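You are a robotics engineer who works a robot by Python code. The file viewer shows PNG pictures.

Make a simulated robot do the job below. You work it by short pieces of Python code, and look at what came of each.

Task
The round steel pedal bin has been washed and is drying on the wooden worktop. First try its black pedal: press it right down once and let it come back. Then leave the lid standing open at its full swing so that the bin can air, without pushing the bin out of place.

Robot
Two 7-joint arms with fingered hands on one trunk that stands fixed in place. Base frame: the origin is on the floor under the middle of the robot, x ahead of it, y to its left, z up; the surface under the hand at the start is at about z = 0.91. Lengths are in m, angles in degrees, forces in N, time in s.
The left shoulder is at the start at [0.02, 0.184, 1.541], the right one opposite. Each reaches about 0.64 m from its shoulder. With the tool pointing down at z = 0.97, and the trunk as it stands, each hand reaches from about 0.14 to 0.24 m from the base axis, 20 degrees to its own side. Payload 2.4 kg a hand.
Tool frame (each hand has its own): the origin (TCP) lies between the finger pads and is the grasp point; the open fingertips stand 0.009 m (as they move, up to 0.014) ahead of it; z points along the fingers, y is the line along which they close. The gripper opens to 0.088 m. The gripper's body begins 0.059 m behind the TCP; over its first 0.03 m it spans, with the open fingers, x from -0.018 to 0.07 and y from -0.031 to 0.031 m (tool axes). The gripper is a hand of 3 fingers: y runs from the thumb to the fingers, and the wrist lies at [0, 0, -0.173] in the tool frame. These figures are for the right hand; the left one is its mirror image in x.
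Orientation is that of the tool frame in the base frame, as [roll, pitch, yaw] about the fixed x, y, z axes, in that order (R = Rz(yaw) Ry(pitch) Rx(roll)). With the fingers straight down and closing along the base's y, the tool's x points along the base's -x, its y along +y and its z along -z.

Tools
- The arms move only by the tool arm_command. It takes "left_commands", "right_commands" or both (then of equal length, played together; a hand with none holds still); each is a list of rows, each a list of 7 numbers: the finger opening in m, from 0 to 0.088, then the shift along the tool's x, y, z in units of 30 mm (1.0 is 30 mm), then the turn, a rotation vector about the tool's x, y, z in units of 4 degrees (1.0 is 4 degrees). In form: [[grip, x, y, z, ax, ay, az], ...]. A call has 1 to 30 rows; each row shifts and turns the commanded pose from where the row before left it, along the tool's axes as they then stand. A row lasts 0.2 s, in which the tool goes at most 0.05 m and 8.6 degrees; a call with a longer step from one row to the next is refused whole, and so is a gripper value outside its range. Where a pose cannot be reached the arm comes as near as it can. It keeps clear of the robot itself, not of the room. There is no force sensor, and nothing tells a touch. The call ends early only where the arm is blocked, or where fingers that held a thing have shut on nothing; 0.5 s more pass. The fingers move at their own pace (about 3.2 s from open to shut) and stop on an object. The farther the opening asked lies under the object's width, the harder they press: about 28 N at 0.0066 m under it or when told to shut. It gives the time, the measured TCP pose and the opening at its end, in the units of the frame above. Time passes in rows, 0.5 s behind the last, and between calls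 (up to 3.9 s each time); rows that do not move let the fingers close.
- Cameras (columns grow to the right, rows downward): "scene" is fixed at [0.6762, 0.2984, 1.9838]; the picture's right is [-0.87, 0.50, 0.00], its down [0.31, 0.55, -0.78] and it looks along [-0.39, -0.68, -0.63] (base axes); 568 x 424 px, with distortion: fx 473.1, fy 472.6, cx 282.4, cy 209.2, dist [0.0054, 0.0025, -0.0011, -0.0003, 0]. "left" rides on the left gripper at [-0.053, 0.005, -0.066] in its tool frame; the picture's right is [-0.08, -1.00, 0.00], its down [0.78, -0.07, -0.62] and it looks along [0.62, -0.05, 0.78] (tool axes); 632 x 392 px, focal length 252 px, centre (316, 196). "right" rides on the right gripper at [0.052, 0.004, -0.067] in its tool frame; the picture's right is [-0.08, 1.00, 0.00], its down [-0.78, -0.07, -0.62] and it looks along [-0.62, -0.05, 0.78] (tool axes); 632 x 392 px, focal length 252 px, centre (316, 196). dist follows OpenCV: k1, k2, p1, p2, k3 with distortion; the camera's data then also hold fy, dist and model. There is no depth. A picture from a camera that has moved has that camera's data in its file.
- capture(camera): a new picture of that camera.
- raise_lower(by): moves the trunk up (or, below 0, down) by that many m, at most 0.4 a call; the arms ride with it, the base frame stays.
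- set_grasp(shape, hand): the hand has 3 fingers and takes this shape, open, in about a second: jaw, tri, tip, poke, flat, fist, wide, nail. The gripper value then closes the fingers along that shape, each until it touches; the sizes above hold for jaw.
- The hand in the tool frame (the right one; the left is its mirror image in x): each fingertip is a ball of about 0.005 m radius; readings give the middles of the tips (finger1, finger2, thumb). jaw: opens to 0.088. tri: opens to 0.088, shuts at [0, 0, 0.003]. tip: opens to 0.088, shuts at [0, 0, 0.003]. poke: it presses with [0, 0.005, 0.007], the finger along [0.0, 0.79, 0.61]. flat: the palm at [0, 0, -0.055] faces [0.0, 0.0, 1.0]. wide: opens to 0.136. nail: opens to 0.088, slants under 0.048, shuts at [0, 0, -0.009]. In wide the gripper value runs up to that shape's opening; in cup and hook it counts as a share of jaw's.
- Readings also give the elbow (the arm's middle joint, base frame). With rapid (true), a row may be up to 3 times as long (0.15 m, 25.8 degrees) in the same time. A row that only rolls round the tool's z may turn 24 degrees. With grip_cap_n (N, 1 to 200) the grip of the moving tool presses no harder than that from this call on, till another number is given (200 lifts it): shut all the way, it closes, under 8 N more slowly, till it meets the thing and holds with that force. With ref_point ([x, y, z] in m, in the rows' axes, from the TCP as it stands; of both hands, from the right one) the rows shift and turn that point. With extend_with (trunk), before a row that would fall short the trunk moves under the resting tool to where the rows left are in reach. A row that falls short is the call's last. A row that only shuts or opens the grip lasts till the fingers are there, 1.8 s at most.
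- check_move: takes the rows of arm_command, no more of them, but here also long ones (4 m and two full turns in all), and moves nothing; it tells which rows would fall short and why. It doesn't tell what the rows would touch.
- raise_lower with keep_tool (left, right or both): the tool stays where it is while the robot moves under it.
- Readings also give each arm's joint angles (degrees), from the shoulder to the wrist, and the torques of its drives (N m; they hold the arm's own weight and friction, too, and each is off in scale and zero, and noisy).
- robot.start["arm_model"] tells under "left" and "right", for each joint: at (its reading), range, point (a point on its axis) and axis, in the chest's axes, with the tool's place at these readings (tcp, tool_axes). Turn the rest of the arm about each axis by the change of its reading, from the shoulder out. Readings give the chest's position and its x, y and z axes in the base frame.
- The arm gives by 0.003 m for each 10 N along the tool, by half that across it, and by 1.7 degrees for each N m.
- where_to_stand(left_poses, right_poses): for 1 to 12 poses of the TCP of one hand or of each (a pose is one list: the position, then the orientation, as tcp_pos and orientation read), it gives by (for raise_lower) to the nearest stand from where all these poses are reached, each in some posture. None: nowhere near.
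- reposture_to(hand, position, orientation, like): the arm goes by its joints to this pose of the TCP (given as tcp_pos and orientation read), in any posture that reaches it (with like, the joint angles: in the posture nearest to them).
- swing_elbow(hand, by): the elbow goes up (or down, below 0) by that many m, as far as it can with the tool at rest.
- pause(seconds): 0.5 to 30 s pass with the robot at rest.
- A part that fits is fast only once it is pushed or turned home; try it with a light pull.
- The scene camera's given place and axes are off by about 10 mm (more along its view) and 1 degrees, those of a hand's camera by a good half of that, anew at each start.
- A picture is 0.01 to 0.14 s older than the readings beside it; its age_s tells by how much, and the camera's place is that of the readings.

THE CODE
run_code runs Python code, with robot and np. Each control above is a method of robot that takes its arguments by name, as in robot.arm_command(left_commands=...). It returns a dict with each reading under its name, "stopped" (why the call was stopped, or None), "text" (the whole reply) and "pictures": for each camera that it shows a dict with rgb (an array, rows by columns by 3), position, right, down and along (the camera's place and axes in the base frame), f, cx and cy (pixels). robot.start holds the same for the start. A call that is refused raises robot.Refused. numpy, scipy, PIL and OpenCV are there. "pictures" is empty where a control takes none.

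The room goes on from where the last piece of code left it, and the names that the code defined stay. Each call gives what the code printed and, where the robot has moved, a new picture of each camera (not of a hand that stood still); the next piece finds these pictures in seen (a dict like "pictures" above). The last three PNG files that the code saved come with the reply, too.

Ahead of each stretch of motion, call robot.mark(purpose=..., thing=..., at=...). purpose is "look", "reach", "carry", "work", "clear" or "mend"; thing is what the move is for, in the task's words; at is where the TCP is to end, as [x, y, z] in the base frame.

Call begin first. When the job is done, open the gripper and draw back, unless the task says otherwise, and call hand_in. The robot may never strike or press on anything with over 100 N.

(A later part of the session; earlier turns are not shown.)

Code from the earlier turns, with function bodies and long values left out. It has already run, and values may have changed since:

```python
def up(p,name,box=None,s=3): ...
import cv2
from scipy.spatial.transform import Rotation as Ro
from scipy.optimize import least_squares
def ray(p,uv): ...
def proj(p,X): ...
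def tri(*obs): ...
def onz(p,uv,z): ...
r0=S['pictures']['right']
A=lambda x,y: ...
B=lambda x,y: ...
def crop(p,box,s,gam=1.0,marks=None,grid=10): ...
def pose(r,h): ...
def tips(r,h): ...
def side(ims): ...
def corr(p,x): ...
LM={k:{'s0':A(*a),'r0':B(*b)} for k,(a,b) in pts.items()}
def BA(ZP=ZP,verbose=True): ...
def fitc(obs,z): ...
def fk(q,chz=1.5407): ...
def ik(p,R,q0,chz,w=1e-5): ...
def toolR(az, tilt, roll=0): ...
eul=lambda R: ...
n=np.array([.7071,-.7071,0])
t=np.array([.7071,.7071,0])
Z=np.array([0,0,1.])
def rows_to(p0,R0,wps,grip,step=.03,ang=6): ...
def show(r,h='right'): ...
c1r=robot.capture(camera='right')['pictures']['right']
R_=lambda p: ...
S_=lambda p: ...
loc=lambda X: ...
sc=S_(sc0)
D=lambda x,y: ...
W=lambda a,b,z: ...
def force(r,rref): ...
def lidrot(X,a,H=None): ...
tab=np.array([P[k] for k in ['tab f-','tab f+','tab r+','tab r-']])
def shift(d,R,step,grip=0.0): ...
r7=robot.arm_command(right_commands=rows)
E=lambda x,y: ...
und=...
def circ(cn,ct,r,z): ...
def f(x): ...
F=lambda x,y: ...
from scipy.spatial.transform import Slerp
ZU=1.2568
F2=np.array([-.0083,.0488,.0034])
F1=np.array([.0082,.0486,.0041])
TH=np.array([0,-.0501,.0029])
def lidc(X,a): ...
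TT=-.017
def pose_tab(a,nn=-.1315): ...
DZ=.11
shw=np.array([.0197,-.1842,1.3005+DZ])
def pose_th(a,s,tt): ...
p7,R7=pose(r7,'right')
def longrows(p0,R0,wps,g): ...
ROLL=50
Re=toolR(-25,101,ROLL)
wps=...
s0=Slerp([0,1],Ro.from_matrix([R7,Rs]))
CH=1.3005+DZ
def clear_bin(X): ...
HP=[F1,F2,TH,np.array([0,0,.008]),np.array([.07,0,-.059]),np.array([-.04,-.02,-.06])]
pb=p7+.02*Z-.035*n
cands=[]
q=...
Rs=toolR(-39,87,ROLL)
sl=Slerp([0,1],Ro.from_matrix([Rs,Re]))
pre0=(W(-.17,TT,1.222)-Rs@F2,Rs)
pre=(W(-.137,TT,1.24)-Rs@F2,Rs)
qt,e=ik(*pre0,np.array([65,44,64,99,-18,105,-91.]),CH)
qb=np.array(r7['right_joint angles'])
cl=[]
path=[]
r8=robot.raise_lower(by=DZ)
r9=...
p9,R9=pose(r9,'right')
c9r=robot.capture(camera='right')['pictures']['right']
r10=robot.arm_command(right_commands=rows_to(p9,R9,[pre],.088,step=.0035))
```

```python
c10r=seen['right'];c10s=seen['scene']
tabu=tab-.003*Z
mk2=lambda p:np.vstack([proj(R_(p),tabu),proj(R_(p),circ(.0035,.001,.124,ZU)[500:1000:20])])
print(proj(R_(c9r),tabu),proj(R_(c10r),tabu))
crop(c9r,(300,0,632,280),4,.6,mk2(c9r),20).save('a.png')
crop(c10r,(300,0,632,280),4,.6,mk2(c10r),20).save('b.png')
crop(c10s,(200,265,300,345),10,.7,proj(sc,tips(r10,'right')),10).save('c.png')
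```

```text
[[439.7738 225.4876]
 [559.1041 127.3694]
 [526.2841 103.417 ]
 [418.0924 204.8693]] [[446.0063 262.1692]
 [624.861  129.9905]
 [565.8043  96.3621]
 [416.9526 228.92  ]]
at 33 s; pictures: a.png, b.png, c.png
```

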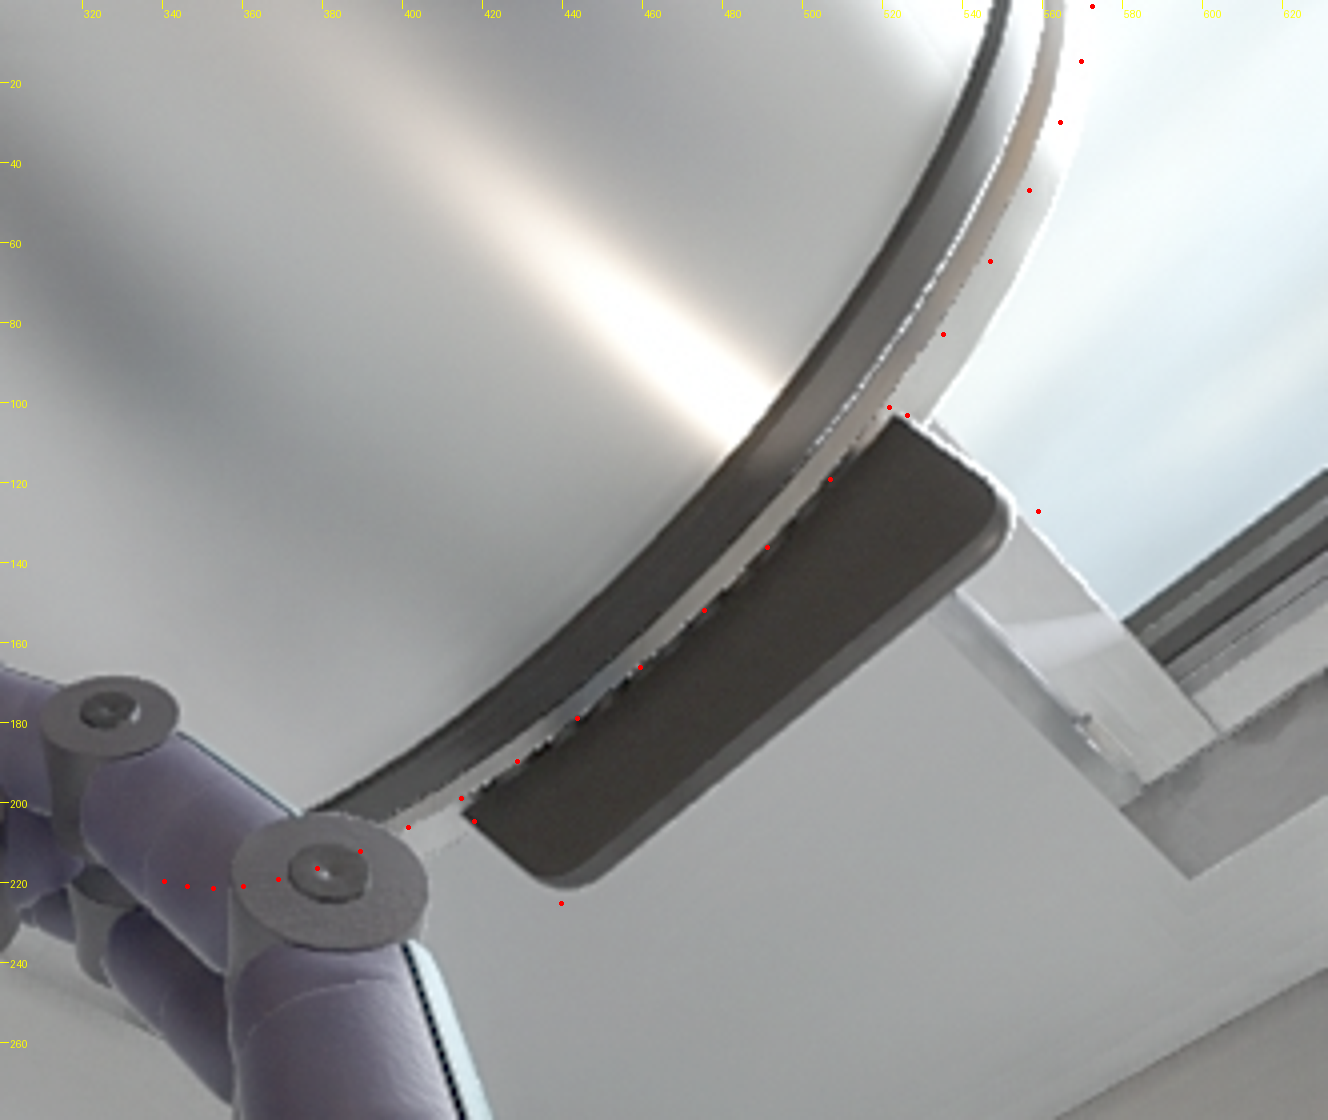

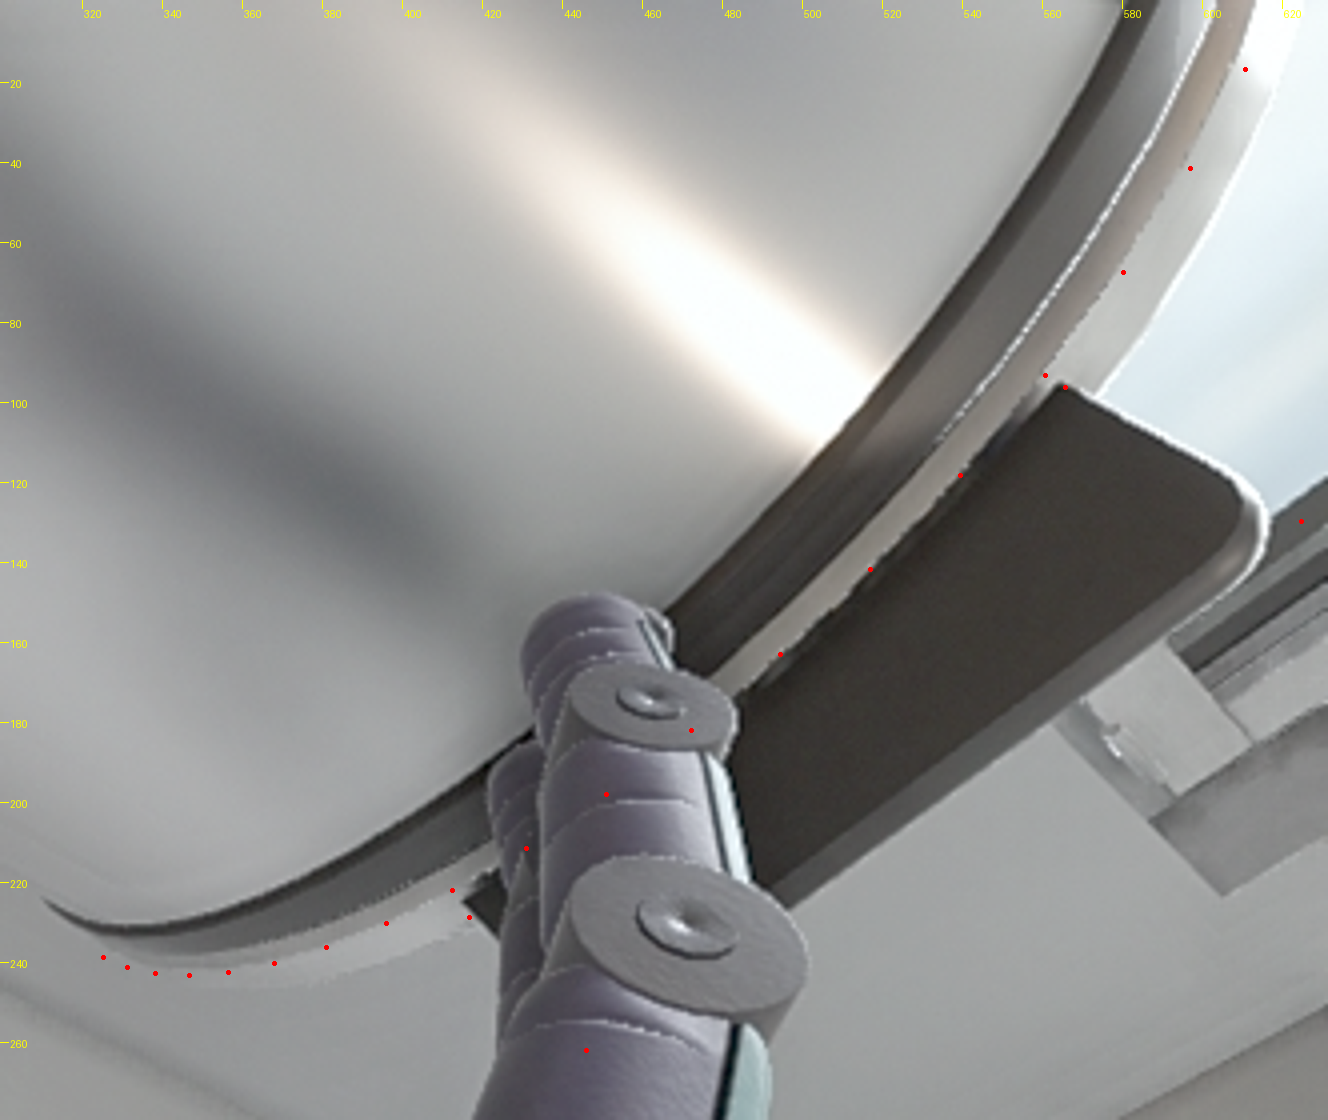

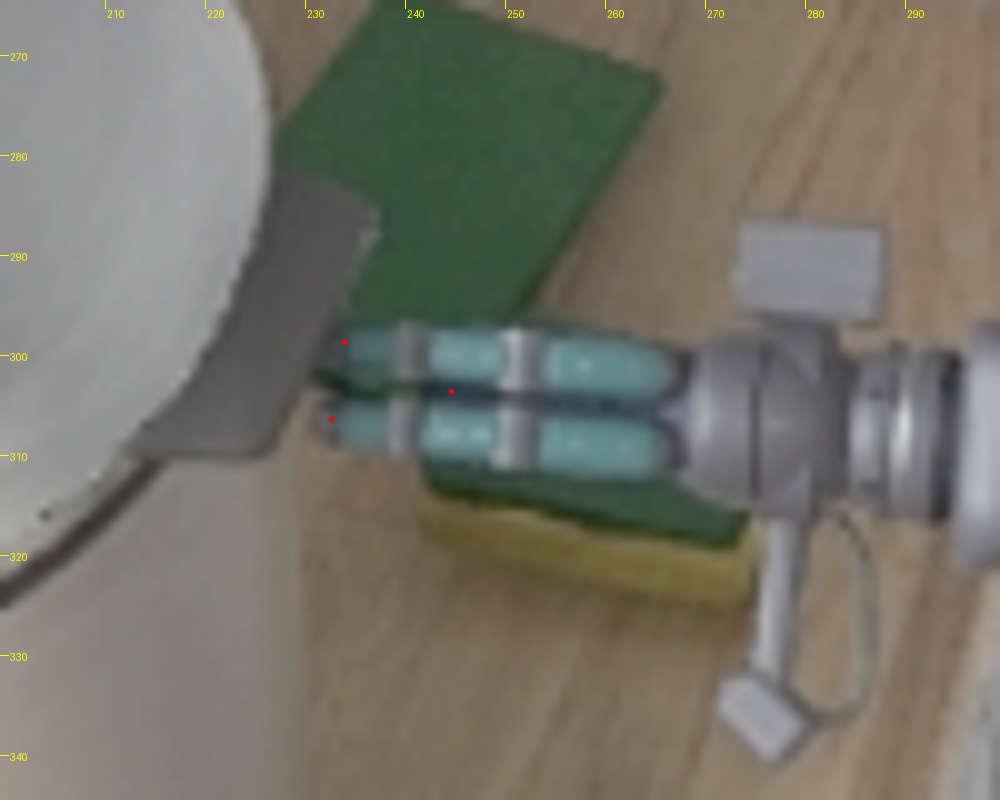

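```python
def low(p,d=.0035):
    q=dict(p);q['position']=np.array(p['position'])-d*Z;return q
for k,a,b in [('tab f+',(551,129.5),(616.5,127)),('tab f-',(437,222.5),None),('tab r+',(523,103),(564.5,95)),('tab r-',(415,202.5),(416,225))]:
    obs=[(R_(c9r),a)]+([(R_(c10r),b)] if b else [])+[(low(sc),LM[k]['s0']),(low(R_(c1r)),LM[k]['r1']),(low(R_(r0)),LM[k]['r0'])]
    X,e=tri(*obs);print(k,loc(X),e)
p10,R10=pose(r10,'right')
def pose_tab(a,nn=-.129):
    R=sl(np.clip(a/85,0,1)).as_matrix()
    return lidrot(W(nn,TT,1.2605-.005),a)-R@F2,R
for a in range(0,80,10):
    p,R=pose_tab(a);print(a,loc(p),'thumb',lidc(p+R@TH,a),'thumb loc',loc(p+R@TH),'f1',lidc(p+R@F1,a))
def sweep(ae):
    return [pose_tab(a) for a in range(12,67,6)]+[pose_th(73,.168,-.078),pose_th(82,.158,-.09),pose_th(ae,.15,-.098)]
first=[(W(-.1295,TT,1.248)-Rs@F2,Rs),pose_tab(0),pose_tab(1.5),pose_tab(4),pose_tab(8)]
for ae in [89,90,90.5,91,91.5,92]:
    rows=rows_to(p10,R10,first+sweep(ae),.088,step=.045,ang=8)
    pe=sweep(ae)[-1][0]
    print(ae,len(rows),np.linalg.norm(pe-.173*Re[:,2]-shw),robot.check_move(right_commands=rows)['text'].split('\n')[0])
print(np.linalg.norm(np.array(rows)[:,1:4],axis=1)*.03)
```

```text
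tab f+ [-0.138   0.0327  1.2612] [0.0017, 0.0009, 0.0003, 0.0013, 0.0012]
tab f- [-0.1387 -0.0331  1.2609] [0.0008, 0.0012, 0.0005, 0.0008]
tab r+ [-0.1125  0.0381  1.2609] [0.0008, 0.0002, 0.0005, 0.0007, 0.0003]
tab r- [-0.1133 -0.037   1.2614] [0.0009, 0.0009, 0.0013, 0.0002, 0.0004]
0 [-0.132  -0.0425  1.213 ] thumb [ 0.2582 -0.0744 -0.0823  0.1509] thumb loc [-0.1277 -0.0744  1.1745] f1 [ 0.2607 -0.0045 -0.0121  0.1337]
10 [-0.1271 -0.0422  1.2579] thumb [ 0.2403 -0.0738 -0.0804  0.1352] thumb loc [-0.1209 -0.0738  1.2194] f1 [ 0.2588 -0.0045 -0.0121  0.1319]
20 [-0.1145 -0.042   1.3017] thumb [ 0.2231 -0.073  -0.0747  0.1207] thumb loc [-0.1063 -0.073   1.2632] f1 [ 0.257  -0.0045 -0.0118  0.1301]
30 [-0.0944 -0.0416  1.3431] thumb [ 0.2076 -0.0722 -0.0654  0.1082] thumb loc [-0.0842 -0.0722  1.3046] f1 [ 0.2553 -0.0044 -0.0112  0.1284]
40 [-0.0674 -0.0413  1.3806] thumb [ 0.1943 -0.0712 -0.0529  0.098 ] thumb loc [-0.0553 -0.0712  1.3423] f1 [ 0.2538 -0.0044 -0.0103  0.1268]
50 [-0.0343 -0.0408  1.4134] thumb [ 0.184  -0.0702 -0.0377  0.0904] thumb loc [-0.0202 -0.0702  1.3752] f1 [ 0.2524 -0.0044 -0.0092  0.1254]
60 [ 0.0041 -0.0403  1.4402] thumb [ 0.1772 -0.069  -0.0206  0.0854] thumb loc [ 0.02   -0.069   1.4023] f1 [ 0.2512 -0.0044 -0.0079  0.1242]
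70 [ 0.0465 -0.0398  1.4604] thumb [ 0.1742 -0.0677 -0.0024  0.0826] thumb loc [ 0.0643 -0.0677  1.4227] f1 [ 0.2502 -0.0043 -0.0064  0.1233]
89 18 0.4563657320299822 every row is in reach
90 18 0.4589365641442431 every row is in reach
90.5 18 0.4602231385167205 every row is in reach
91 18 0.46151034651155953 every row is in reach
91.5 18 0.4627980852268564 every row is in reach
92 18 0.46408625258856373 every row is in reach
[0.0101 0.0075 0.0068 0.0113 0.0181 0.0182 0.0274 0.0275 0.0276 0.0278 0.0279 0.028  0.0281 0.0281 0.0282 0.027  0.0283 0.0283]
at 33 s; pictures: scene
```

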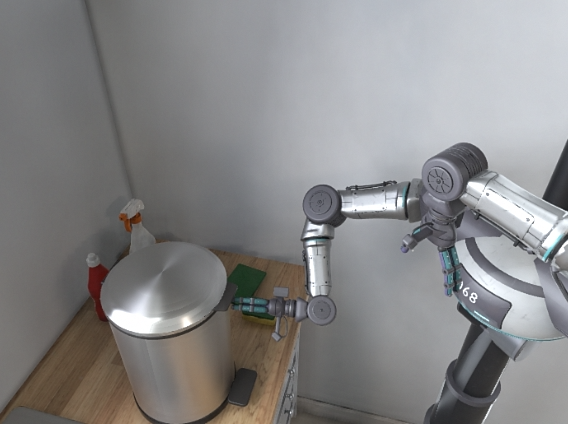

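```python
def Rof(a): return sl(np.clip((a-12)/73,0,1)).as_matrix()
def pose_tab(a,nn=-.129):
    R=Rof(a);return lidrot(W(nn,TT,1.261-.005),a)-R@F2,R
def pose_th(a,s,tt):
    R=Rof(a);return lidrot(W(.1305-s,tt,ZU-.005),a)-R@TH,R
wp1=[(W(-.131,TT,1.248)-Rs@F2,Rs)]+[pose_tab(a) for a in [0,1.5,4,8,13,18,23,28,33,38,43,48,52,55]]
robot.mark(purpose='work',thing='bin lid',at=[float(v) for v in pose_th(91,.15,-.098)[0]])
r11=robot.arm_command(right_commands=rows_to(p10,R10,wp1,.088,step=.045,ang=8));show(r11)
print([lidc(x,55) for x in tips(r11,'right')],pose(r11,'right')[0]-wp1[-1][0])
c11s=robot.capture(camera='scene')['pictures']['scene']
mk=np.vstack([proj(sc,lidrot(tab[:2],a)) for a in range(0,130,10)])
crop(c11s,(40,130,310,424),4,.7,mk,20).save('a.png')
```

```text
None t 36.7 [0.4932, -0.4078, 1.4276] [83.5, 39.2, 55.0] gap 0.0867 
 q [103.7, 66.5, 72.2, 94.0, -4.4, 58.2, -119.7] 
 tq [5.13, -0.63, 2.62, -0.38, -0.26, 0.1, 0.09] 
 tips [[0.007, 0.0483, 0.0047], [-0.0076, 0.0503, 0.0023], [-0.0001, -0.0499, 0.0017]] elbow [0.138, -0.3955, 1.4295] chest [-0.0003, -0.0004, 1.4109]
[array([ 0.252 , -0.0039, -0.0076,  0.125 ]), array([ 0.2611, -0.0144, -0.0022,  0.1348]), array([ 0.1822, -0.0689, -0.0324,  0.0882])] [ 0.0005  0.0016 -0.0002]
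at 37 s; pictures: scene, right, a.png
```

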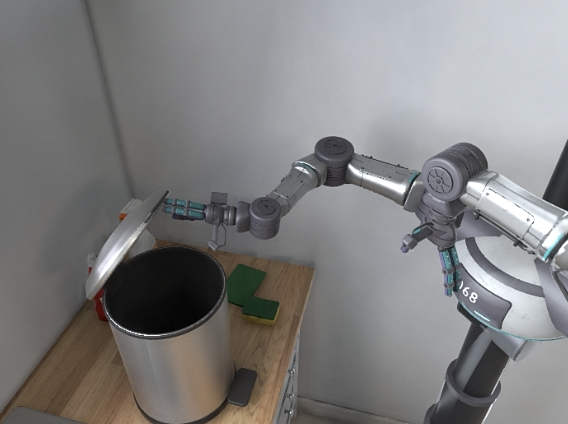

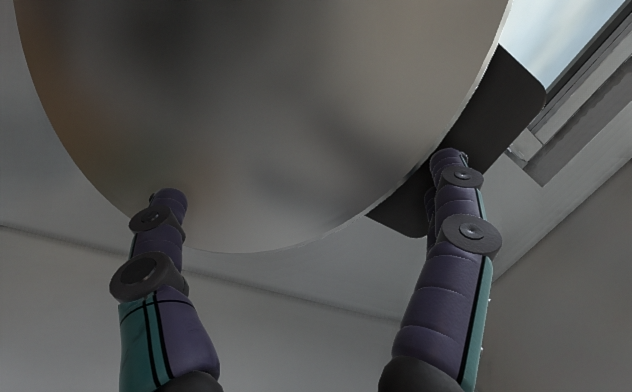

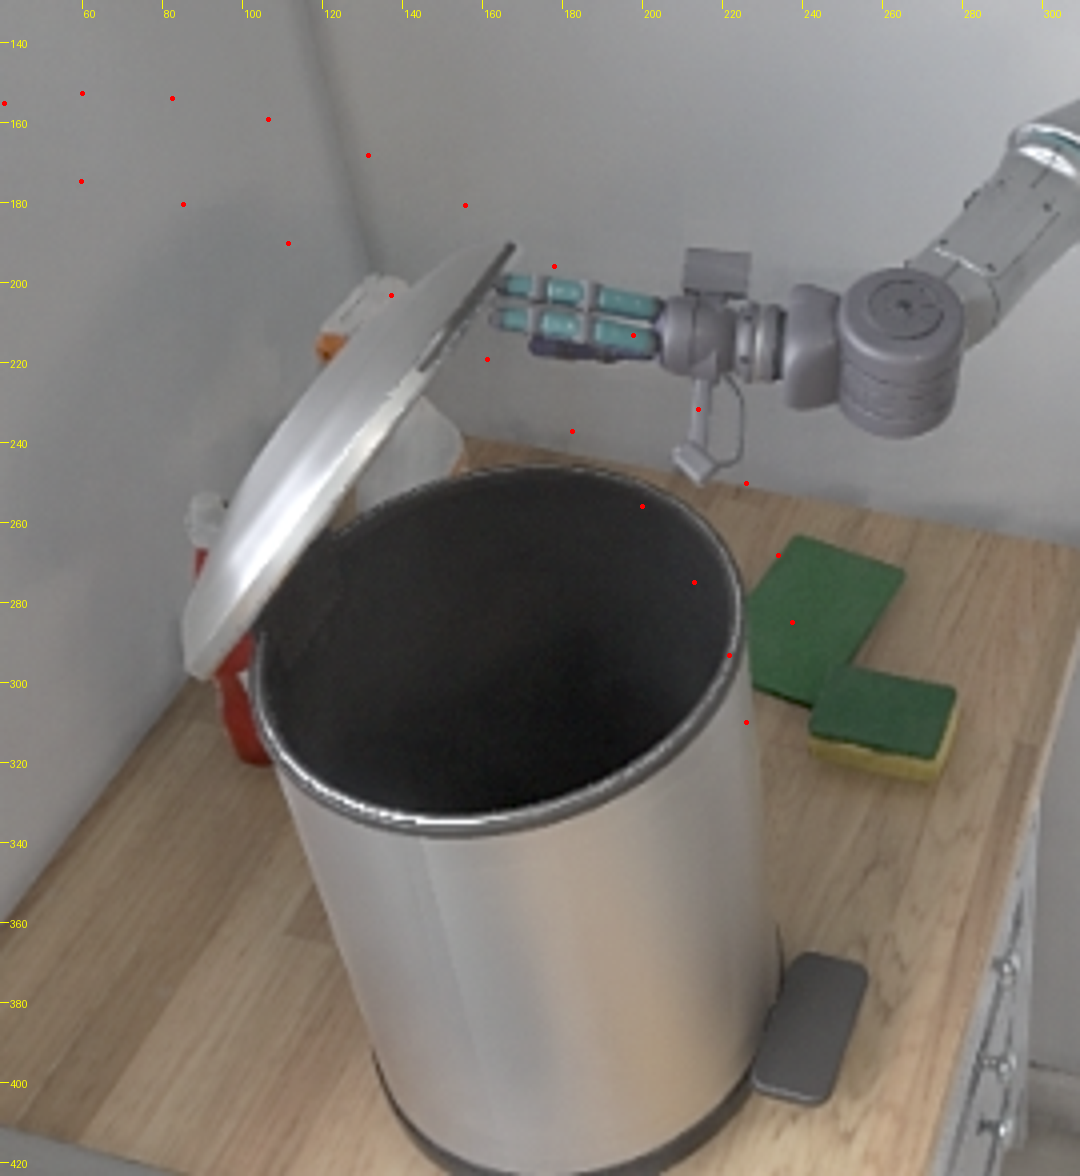

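```python
wp2=[pose_tab(58),pose_tab(63),pose_tab(69),pose_th(79.5,.161,-.084),pose_th(91,.149,-.099)]
rows=rows_to(*wp1[-1],wp2,.088,step=.045,ang=8)
print(np.linalg.norm(np.array(rows)[:,1:4],axis=1)*.03)
ck=robot.check_move(right_commands=rows)['text'];print(ck)
assert 'every row is in reach' in ck
r12=robot.arm_command(right_commands=rows);show(r12)
print(loc(tips(r12,'right')),pose(r12,'right')[0]-wp2[-1][0])
cs=[robot.capture(camera='scene') for i in range(3)]
print([c.get('t') for c in cs])
side([crop(c['pictures']['scene'],(0,130,250,424),2,.7,mk,20) for c in cs]).save('a.png')
```

```text
[0.0141 0.0236 0.0284 0.0347 0.0352]
every row is in reach
right fingertips at the last pose, as now bent (base frame): [[0.569, -0.48, 1.48], [0.562, -0.49, 1.491], [0.55, -0.548, 1.41]]
None t 39.6 [0.5575, -0.5176, 1.4464] [76.2, 39.0, 56.2] gap 0.0877 
 q [96.9, 39.5, 42.3, 15.6, -58.3, 16.5, -28.1] 
 tq [7.16, -0.9, 0.38, -1.76, -0.04, 0.21, 0.03] 
 tips [[0.007, 0.0483, 0.0047], [-0.0077, 0.0492, 0.0035], [-0.0002, -0.0501, 0.0036]] elbow [0.2171, -0.3224, 1.4155] chest [-0.0003, 0.0, 1.4128]
[[ 0.0924 -0.0379  1.4793]
 [ 0.0932 -0.049   1.489 ]
 [ 0.1272 -0.0981  1.4094]] [ 0.0028 -0.0018 -0.0013]
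[None, None, None]
at 40 s; pictures: scene, right, a.png
```

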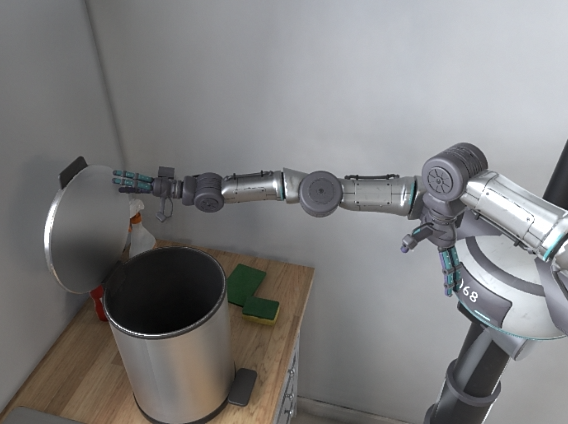

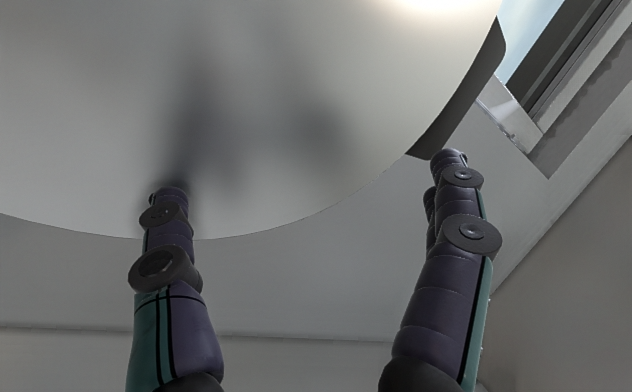

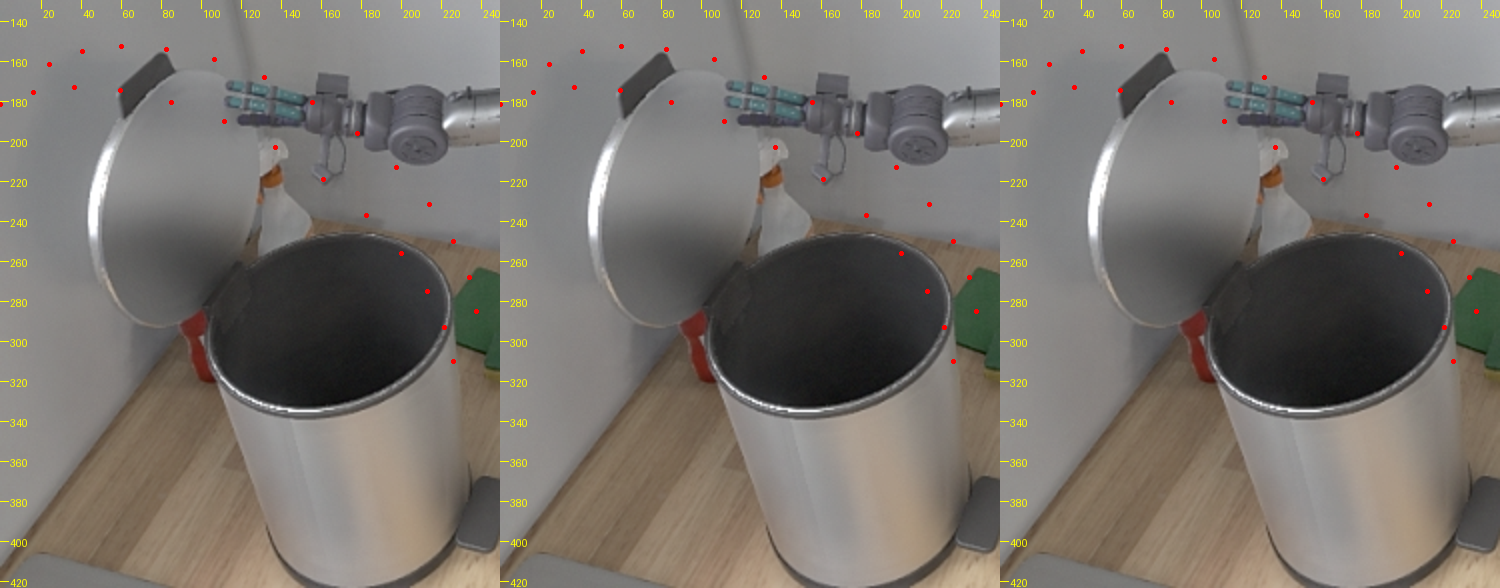

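```python
def avg(cam,N=6):
    ps=[robot.capture(camera=cam)['pictures'][cam] for i in range(N)]
    q=dict(ps[-1]);q['rgb']=np.mean([p['rgb'] for p in ps],0).round().astype(np.uint8);return q
c12s=avg('scene');c12r=avg('right',2)
def flow(a,b,box):
    g=lambda p:cv2.GaussianBlur(cv2.cvtColor(p['rgb'],cv2.COLOR_RGB2GRAY).astype(np.float32),(0,0),.8)[box[1]:box[3],box[0]:box[2]]
    M=np.eye(2,3,dtype=np.float32);cc,M=cv2.findTransformECC(g(a),g(b),M,cv2.MOTION_TRANSLATION,(3,100,1e-6),None,1);return M[:,2].round(2),round(cc,3)
BX={'rim':(130,315,215,345),'rimR':(195,250,226,310),'pedal':(220,362,262,412),'base':(128,392,165,424),'sponge':(238,290,285,330)}
for k,b in BX.items(): print(k,flow(c11s,c12s,b),flow(cs[0]['pictures']['scene'],c12s,b))
print('tab',flow(cs[0]['pictures']['scene'],c12s,(50,148,95,195)))
side([crop(c12s,(35,145,175,305),6,.7,mk,10)]).save('a.png')
side([crop(c11s,(90,230,270,424),4,.7,None,20),crop(c12s,(90,230,270,424),4,.7,None,20)]).save('b.png')
crop(c12r,(0,0,632,392),2,.8,np.vstack([proj(R_(c12r),lidrot(tabu,90)),proj(R_(c12r),lidrot(circ(.0035,.001,.123,ZU)[::20],90))]),40).save('c.png')
```

```text
rim (array([-0.01,  0.  ], dtype=float32), 1.0) (array([ 0., -0.], dtype=float32), 1.0)
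rimR (array([-0.34,  0.59], dtype=float32), 0.988) (array([0.01, 0.  ], dtype=float32), 1.0)
pedal (array([0., 0.], dtype=float32), 1.0) (array([-0.01,  0.  ], dtype=float32), 1.0)
base (array([0.02, 0.03], dtype=float32), 1.0) (array([-0.01, -0.01], dtype=float32), 1.0)
sponge (array([-0.04, -0.  ], dtype=float32), 0.998) (array([ 0.01, -0.01], dtype=float32), 1.0)
tab (array([ 0., -0.], dtype=float32), 1.0)
at 40 s; pictures: a.png, b.png, c.png
```

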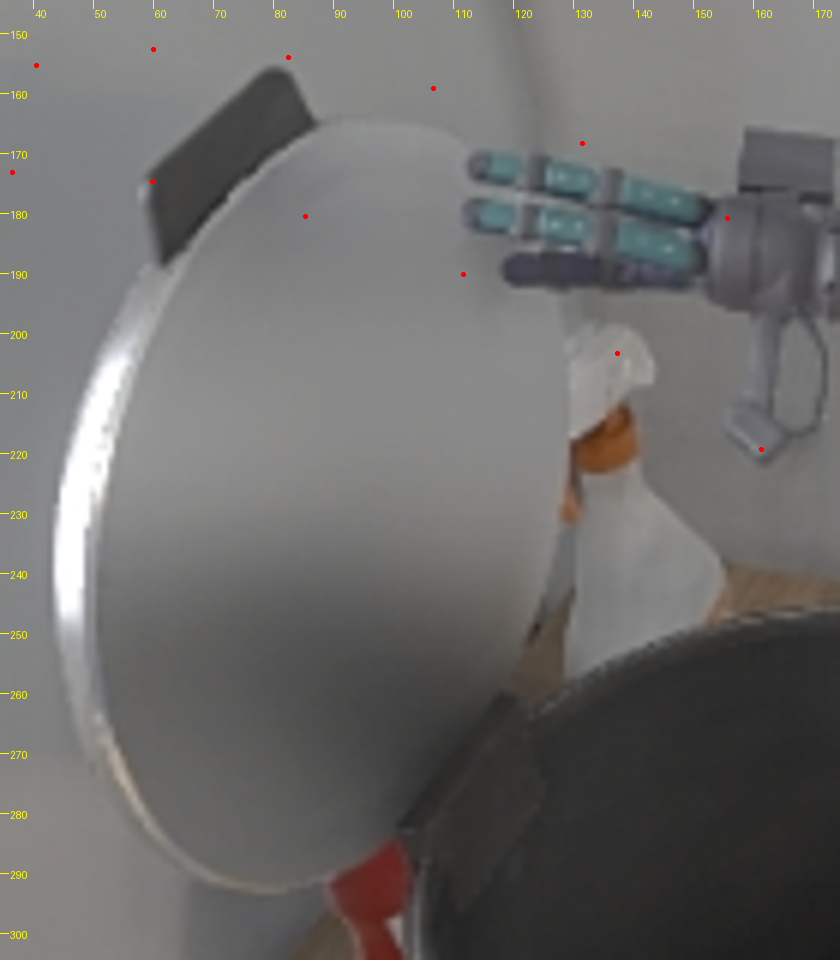

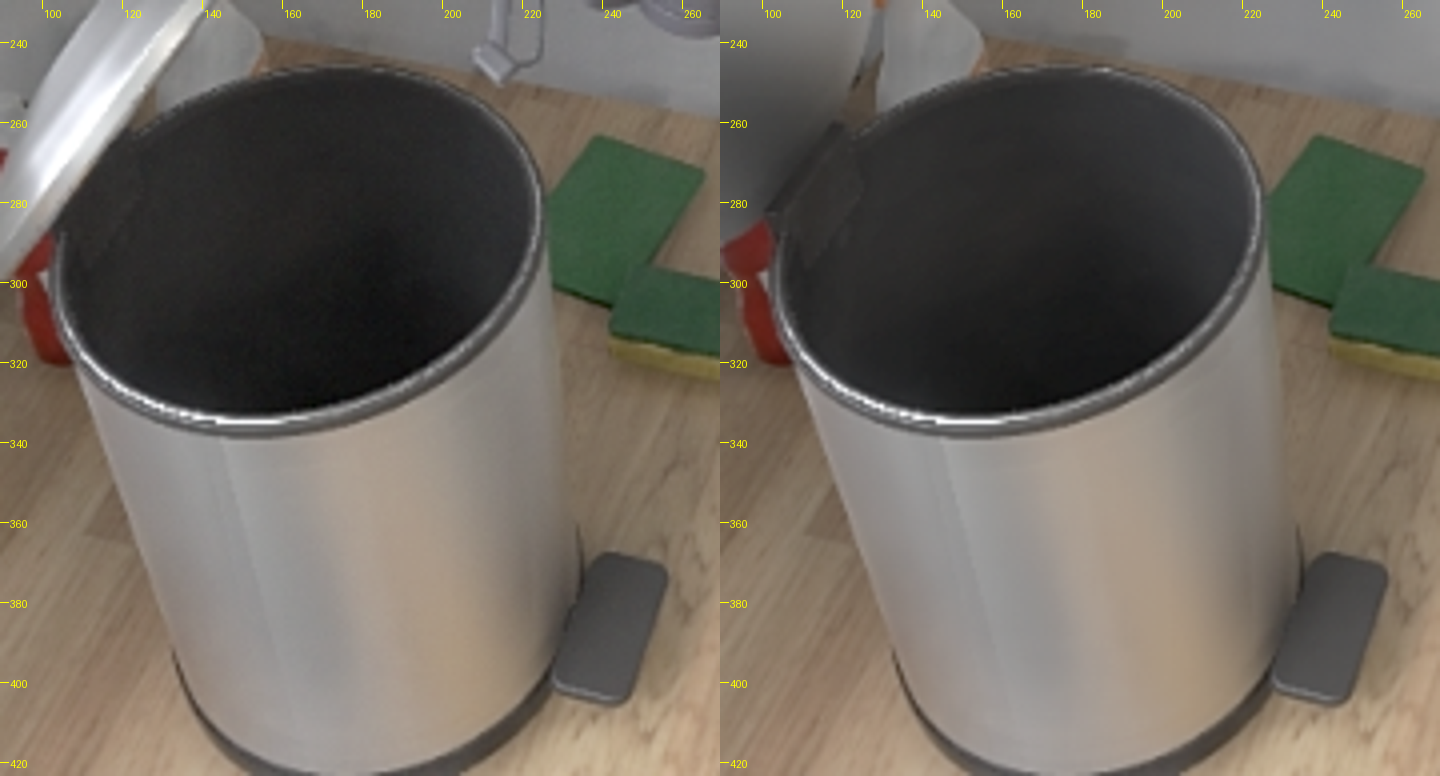

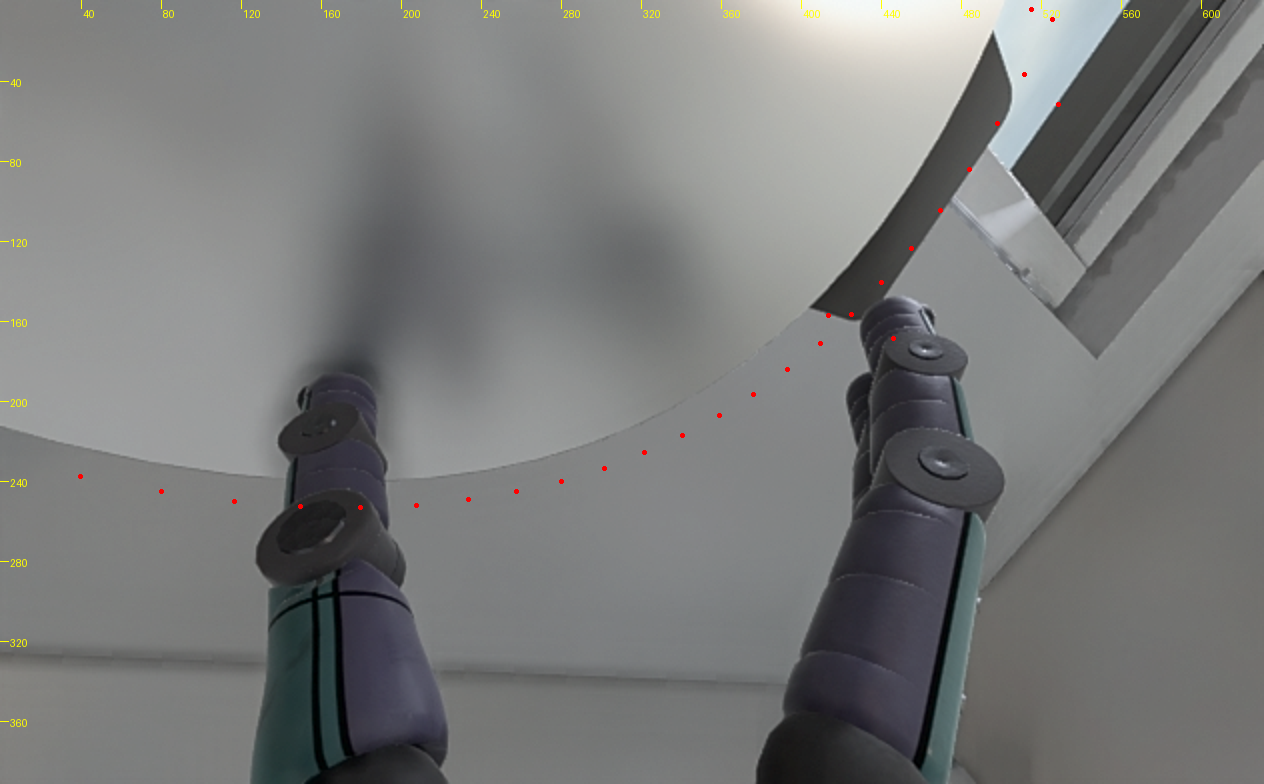

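```python
from scipy.ndimage import map_coordinates,gaussian_filter
def edgepts(p,guess,w=5):
    im=gaussian_filter(p['rgb'].astype(float),(.7,.7,0));out=[];g=np.array(guess,float)
    for i in range(len(g)):
        d=g[min(i+1,len(g)-1)]-g[max(i-1,0)];d/=np.linalg.norm(d);m=np.array([-d[1],d[0]])
        s=np.arange(-w,w,.2)
        pr=np.mean([np.stack([map_coordinates(im[...,c],[g[i,1]+s*m[1]+k*d[1],g[i,0]+s*m[0]+k*d[0]],order=3,mode='nearest') for c in range(3)],1) for k in (-1.5,0,1.5)],0)
        j=np.argmax(np.linalg.norm(np.gradient(pr,axis=0),axis=1));out.append(g[i]+s[j]*m)
    return np.array(out)
e12=edgepts(c12r,[(4,214),(50,226),(100,235),(135,238),(210,239),(250,234),(300,220),(340,201),(380,174),(400,157),(425,130),(450,97),(475,57),(490,27)],3)
e11=np.array([(13,4),(18,50),(35,110),(60,160),(100,202),(125,220),(195,249),(230,253),(280,249),(330,233),(360,217),(400,187),(425,160),(455,121),(480,79),(495,46)],float)
e11=edgepts(r11['pictures']['right'] if 'right' in r11['pictures'] else c12r,e11,5);print(r11['pictures'].keys())
def fitlid(p,e,corn,a0,rad):
    def geo(x):
        cen=lidrot(W(.0035,0,ZU),a0);Rr=Ro.from_rotvec(x[3:]).as_matrix()
        return lambda X:(lidrot(X,a0)-cen)@Rr.T+cen+x[:3]
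    def f(x):
        g=geo(x);c=g(W(.0035,0.0005,ZU));nn=g(W(.0035,0.0005,ZU+1))-c;r=[]
        for uv in e:
            o,d=ray(p,uv);L=((c-o)@nn)/(d@nn);r.append((np.linalg.norm(o+L*d-c)-rad)/L*252)
        for X,uv in corn: r+=list((proj(p,g(X))[0]-uv)/2)
        return np.r_[r,x[3:]/.03,x[:3]/.01]
    o=least_squares(f,np.zeros(6),loss='soft_l1',x_scale=.01);g=geo(o.x);c=g(W(.0035,0,ZU));nn=g(W(.0035,0,ZU+1))-c
    return o,c,nn
for rad in [.121,.123,.125]:
    o,c,nn=fitlid(R_(c12r),e12,[],91,rad)
    print(rad,'cost',round(o.cost,2),'centre',loc(c),'ang',np.degrees(np.arctan2(nn@n,nn[2])).round(1),'side',(nn@t).round(3),'thumb dist',((c-tips(r12,'right')[2])@nn).round(4))
    if 'right' in r11['pictures']:
        o,c,nn=fitlid(R_(r11['pictures']['right']),e11,[],54,rad)
        print('   c11 cost',round(o.cost,2),'centre',loc(c),loc(lidrot(W(.0035,0,ZU),54.5)),'ang',np.degrees(np.arctan2(nn@n,nn[2])).round(1),'f2 dist',((c-tips(r11,'right')[1])@nn).round(4))
G=lambda x,y:(35+x/6-.5,145+y/6-.5)
und12=np.array([G(*q) for q in [(380,120),(315,130),(230,190),(165,272),(120,400),(97,560),(100,700),(140,820),(200,880),(270,892),(350,866),(510,680),(555,530),(568,420)]])
def f(x):
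    hn,hz,a,zu,r,ct,a3,a12=x;Hh=W(hn,0,hz);out=[]
    for aa,U in [(a,und),(a12,und12)]:
        q=proj(sc,lidrot(circ(.0035,ct,r,zu),aa,Hh));out+=[np.min(np.linalg.norm(q-u,axis=1)) for u in U]
    return np.r_[out,(proj(sc,lidrot(tab[:3],a,Hh))-[(134.7,170.7),(116.3,191.8),(112.8,205)]).ravel(),(proj(sc,lidrot(tab[:3],a3,Hh))-[(225.8,248),(213,274),(200.5,276)]).ravel(),(proj(sc,lidrot(tab[:3]-.004*Z,a12,Hh))-[G(280,58),G(147,175),G(162,268)]).ravel(),(r-.124)/.003,(hz-1.258)/.01,ct/.003]
o=least_squares(f,[.13,1.26,68,1.256,.124,0,20,91],x_scale=[.01,.01,1,.01,.01,.01,1,1]);print(o.x,o.cost)
print(proj(sc,tips(r12,'right')))
side([crop(r11['pictures'].get('right',c10r),(100,160,240,330),5,.7),crop(c12r,(100,160,240,330),5,.7)]).save('a.png')
```

```text
dict_keys([])
0.121 cost 1.09 centre [ 0.1331 -0.0003  1.3868] ang 91.2 side -0.008 thumb dist 0.0056
0.123 cost 1.19 centre [0.1347 0.0004 1.3865] ang 91.2 side -0.008 thumb dist 0.0073
0.125 cost 1.31 centre [0.1363 0.0012 1.3862] ang 91.3 side -0.007 thumb dist 0.0089
[ 0.1307  1.2611 68.3041  1.2562  0.1228  0.0023 20.7411 91.2643] 10.230916172562424
[[111.7631 179.9334]
 [113.3522 172.1846]
 [119.6159 189.1914]]
at 40 s; pictures: a.png
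```

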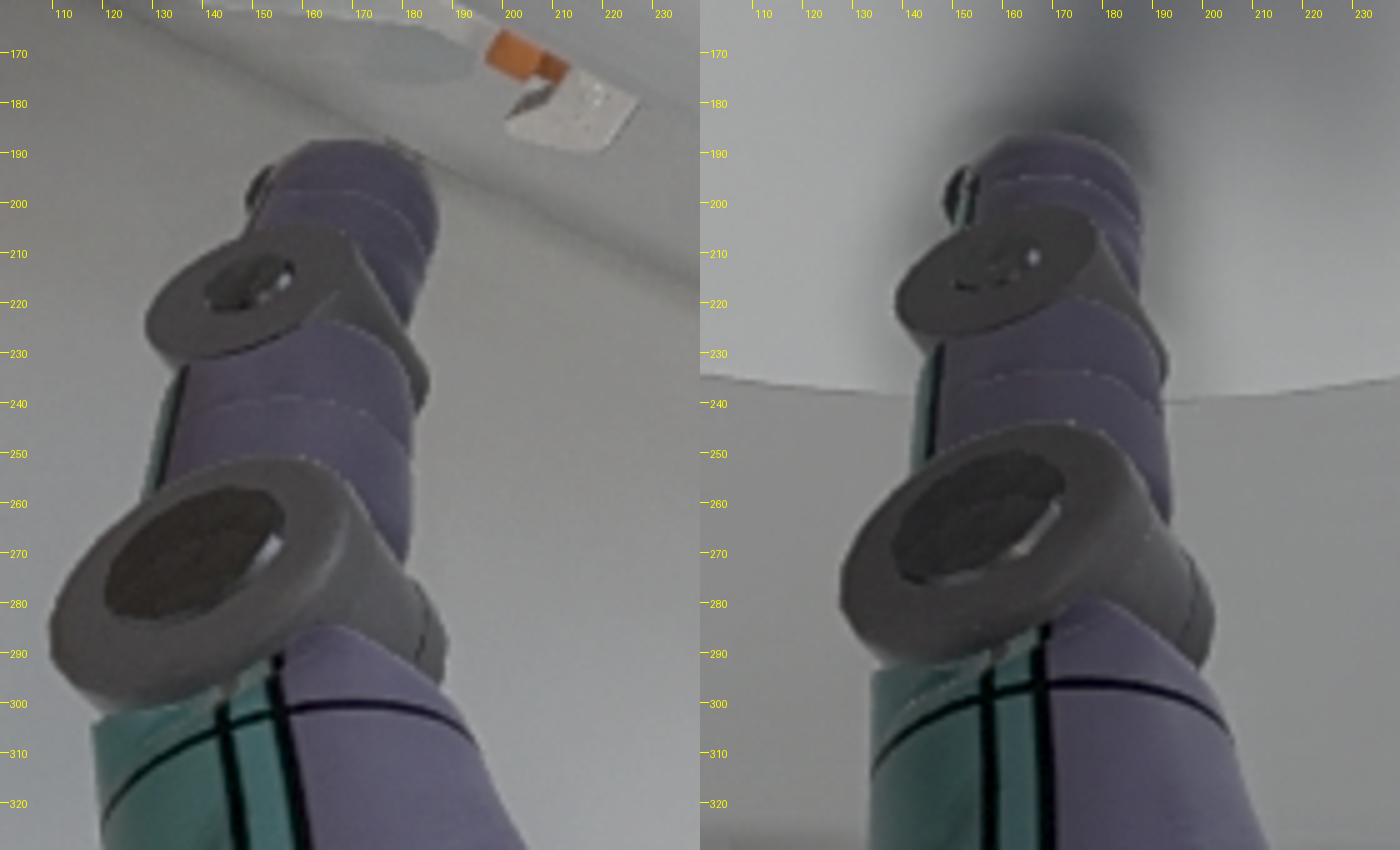

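```python
shw=np.array([.0197,-.1842,1.4105])
def about_sh(ps,tt,z,pt=TH):
    p,R=ps;v=p+R@pt-shw;L=np.linalg.norm(v);ls=loc(shw)
    dn=np.sqrt(L**2-(tt-ls[1])**2-(z-ls[2])**2);w=dn*n+(tt-ls[1])*t+(z-ls[2])*Z
    Q=Ro.from_rotvec(np.cross(v,w)/L**2).as_matrix();return shw+Q@(p-shw),Q@R
cur=wp2[-1];nx=about_sh(cur,-.111,1.398);print(loc(cur[0]+cur[1]@TH),loc(nx[0]+nx[1]@TH))
rows=rows_to(*cur,[nx],.088,step=.006)
ck=robot.check_move(right_commands=rows)['text'];print(ck)
assert 'every row is in reach' in ck
robot.mark(purpose='work',thing='bin lid',at=[float(v) for v in nx[0]])
r13=robot.arm_command(right_commands=rows);show(r13);cur=nx
print(loc(tips(r13,'right')))
c13s=avg('scene',4);c13r=avg('right',1)
BX.update({'tab':(50,148,95,195),'lidL':(38,200,70,275),'thumb':(110,165,150,200)})
for k,b in BX.items(): print(k,flow(c12s,c13s,b))
side([crop(c12s,(35,145,175,305),5,.7,mk,10),crop(c13s,(35,145,175,305),5,.7,mk,10)]).save('a.png')
```

```text
[ 0.1235 -0.099   1.4105] [ 0.1255 -0.111   1.398 ]
every row is in reach
right fingertips at the last pose, as now bent (base frame): [[0.565, -0.491, 1.468], [0.557, -0.501, 1.478], [0.544, -0.559, 1.398]]
None t 40.7 [0.5509, -0.5266, 1.4346] [77.2, 39.0, 55.9] gap 0.0877 
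 q [98.6, 43.4, 44.9, 22.4, -52.1, 17.9, -38.7] 
 tq [6.84, -0.94, 0.51, -1.61, -0.07, 0.29, 0.11] 
 tips [[0.007, 0.0483, 0.0047], [-0.0077, 0.0492, 0.0035], [-0.0002, -0.0501, 0.0036]] elbow [0.2069, -0.3347, 1.4207] chest [0.0001, -0.0007, 1.4094]
[[ 0.0951 -0.0486  1.4676]
 [ 0.0958 -0.0597  1.4773]
 [ 0.1279 -0.1096  1.3974]]
rim (array([-0.01, -0.  ], dtype=float32), 1.0)
rimR (array([ 0.03, -0.03], dtype=float32), 1.0)
pedal (array([ 0.  , -0.01], dtype=float32), 1.0)
base (array([ 0.  , -0.01], dtype=float32), 1.0)
sponge (array([-0.  ,  0.01], dtype=float32), 1.0)
tab (array([-1.9 , -0.22], dtype=float32), 0.984)
lidL (array([-1.44, -0.17], dtype=float32), 0.978)
thumb (array([2.8 , 0.93], dtype=float32), 0.96)
at 41 s; pictures: scene, right, a.png
```

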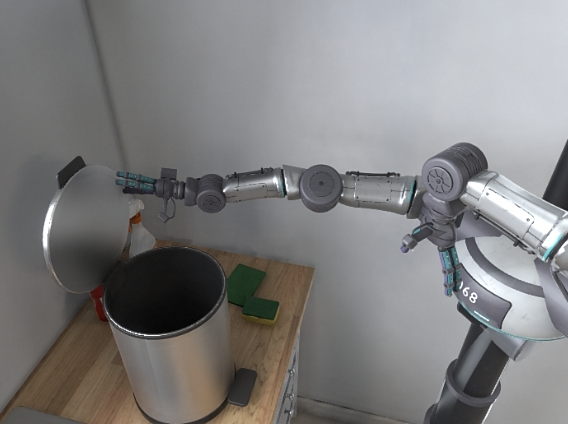

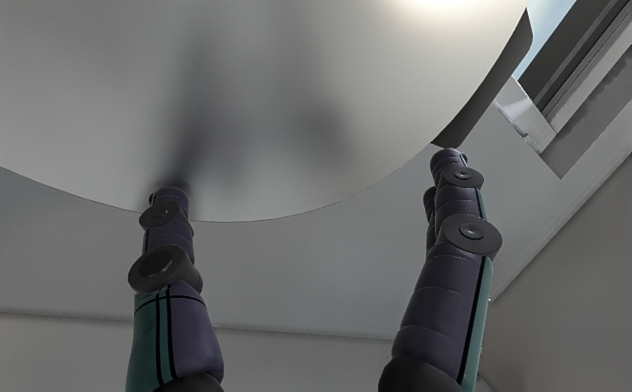

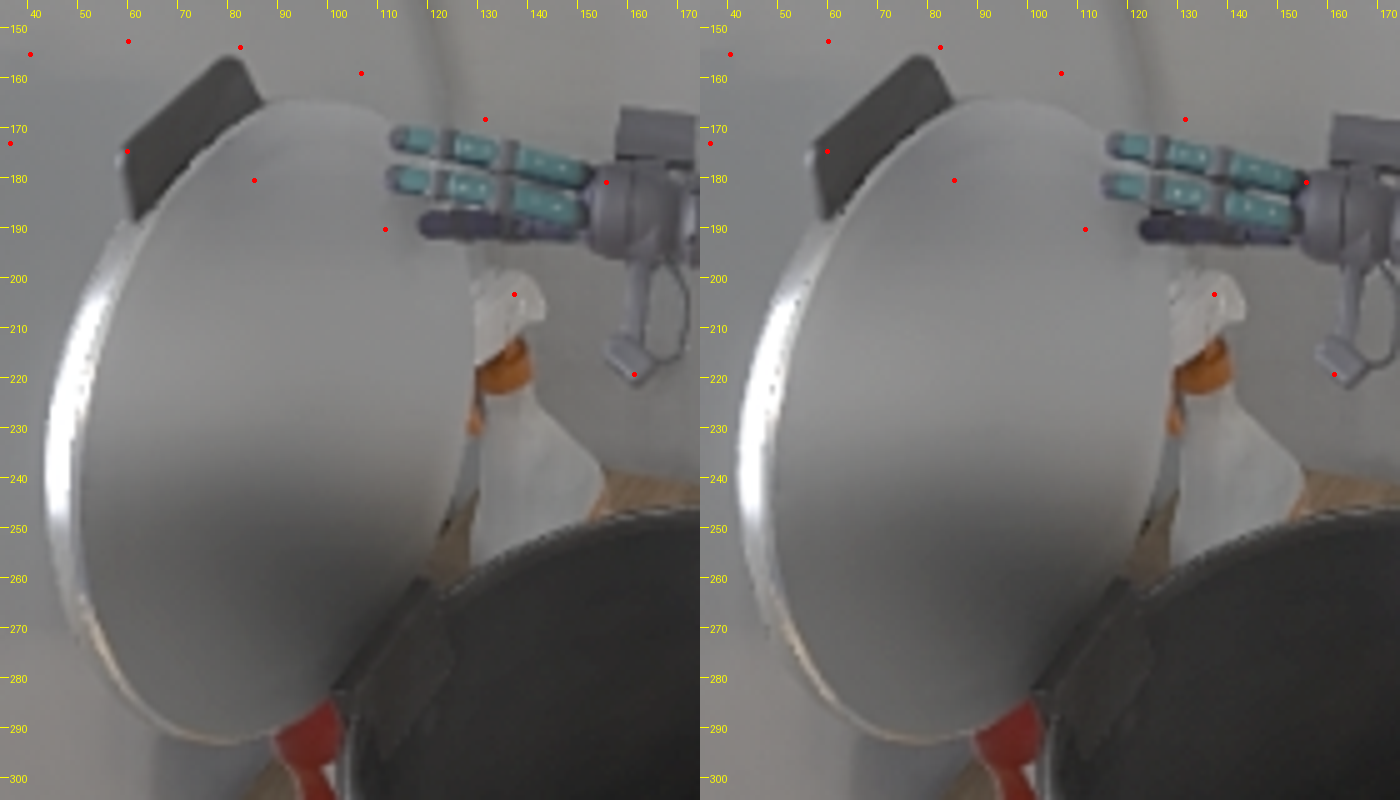

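```python
dz=-.045
p,R=about_sh(cur,-.113,1.398);v=p-.173*R[:,2]-shw;nx=(p+.0025*v/np.linalg.norm(v),R)
rows=rows_to(*cur,[nx],.088,step=.006)
ck=robot.check_move(right_commands=rows)['text'];print(ck)
assert 'every row is in reach' in ck
robot.mark(purpose='work',thing='bin lid',at=[float(v) for v in nx[0]+dz*Z])
r14=robot.raise_lower(by=dz);show(r14);print(loc(tips(r14,'right')))
shw=shw+dz*Z;cur=(cur[0]+dz*Z,cur[1]);nx=(nx[0]+dz*Z,nx[1])
c14s=avg('scene',2)
def tabx(p):
    g=cv2.cvtColor(p['rgb'],cv2.COLOR_RGB2GRAY).astype(float)[145:200,0:100];w=np.clip(75-g,0,20);return (w.sum(0)*np.arange(100)).sum()/w.sum()
print([tabx(c) for c in (c12s,c13s,c14s)])
if tabx(c13s)-tabx(c14s)<6:
    r15=robot.arm_command(right_commands=rows);show(r15);print(loc(tips(r15,'right')));cur=nx
c15s=avg('scene',4);print(tabx(c15s))
for k in ['rim','pedal','base']: print(k,flow(c13s,c15s,BX[k]))
side([crop(c14s,(10,145,160,305),5,.7,mk,10),crop(c15s,(10,145,160,305),5,.7,mk,10)]).save('a.png')
```

```text
every row is in reach
right fingertips at the last pose, as now bent (base frame): [[0.566, -0.495, 1.468], [0.558, -0.504, 1.478], [0.545, -0.562, 1.398]]
None t 41.8 [0.55, -0.5271, 1.3904] [77.2, 39.0, 55.9] gap 0.0877 
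 q [97.5, 42.8, 46.4, 20.5, -55.1, 17.3, -36.4] 
 tq [6.84, -0.99, 0.65, -1.63, -0.03, 0.38, 0.07] 
 tips [[0.007, 0.0483, 0.0047], [-0.0077, 0.0492, 0.0035], [-0.0002, -0.0501, 0.0036]] elbow [0.2094, -0.3342, 1.3738] chest [-0.0003, -0.0012, 1.3658]
[[ 0.0948 -0.0496  1.4234]
 [ 0.0955 -0.0607  1.4331]
 [ 0.1276 -0.1106  1.3532]]
[np.float64(71.73358681875793), np.float64(69.78466925096912), np.float64(65.41689172600049)]
None t 42.5 [0.5502, -0.528, 1.3889] [77.3, 39.1, 55.8] gap 0.0877 
 q [95.7, 40.9, 44.1, 15.4, -61.0, 16.3, -26.7] 
 tq [7.66, -0.95, 0.38, -1.75, -0.03, 0.2, 0.06] 
 tips [[0.007, 0.0483, 0.0047], [-0.0077, 0.0492, 0.0035], [-0.0002, -0.0501, 0.0036]] elbow [0.2134, -0.3244, 1.3657] chest [0.0003, 0.0002, 1.3641]
[[ 0.0957 -0.05    1.4219]
 [ 0.0964 -0.061   1.4316]
 [ 0.1283 -0.1112  1.3517]]
65.41774173731416
rim (array([0.01, 0.  ], dtype=float32), 1.0)
pedal (array([0.03, 0.03], dtype=float32), 1.0)
base (array([-0.01, -0.01], dtype=float32), 1.0)
at 42 s; pictures: scene, right, left, a.png
```

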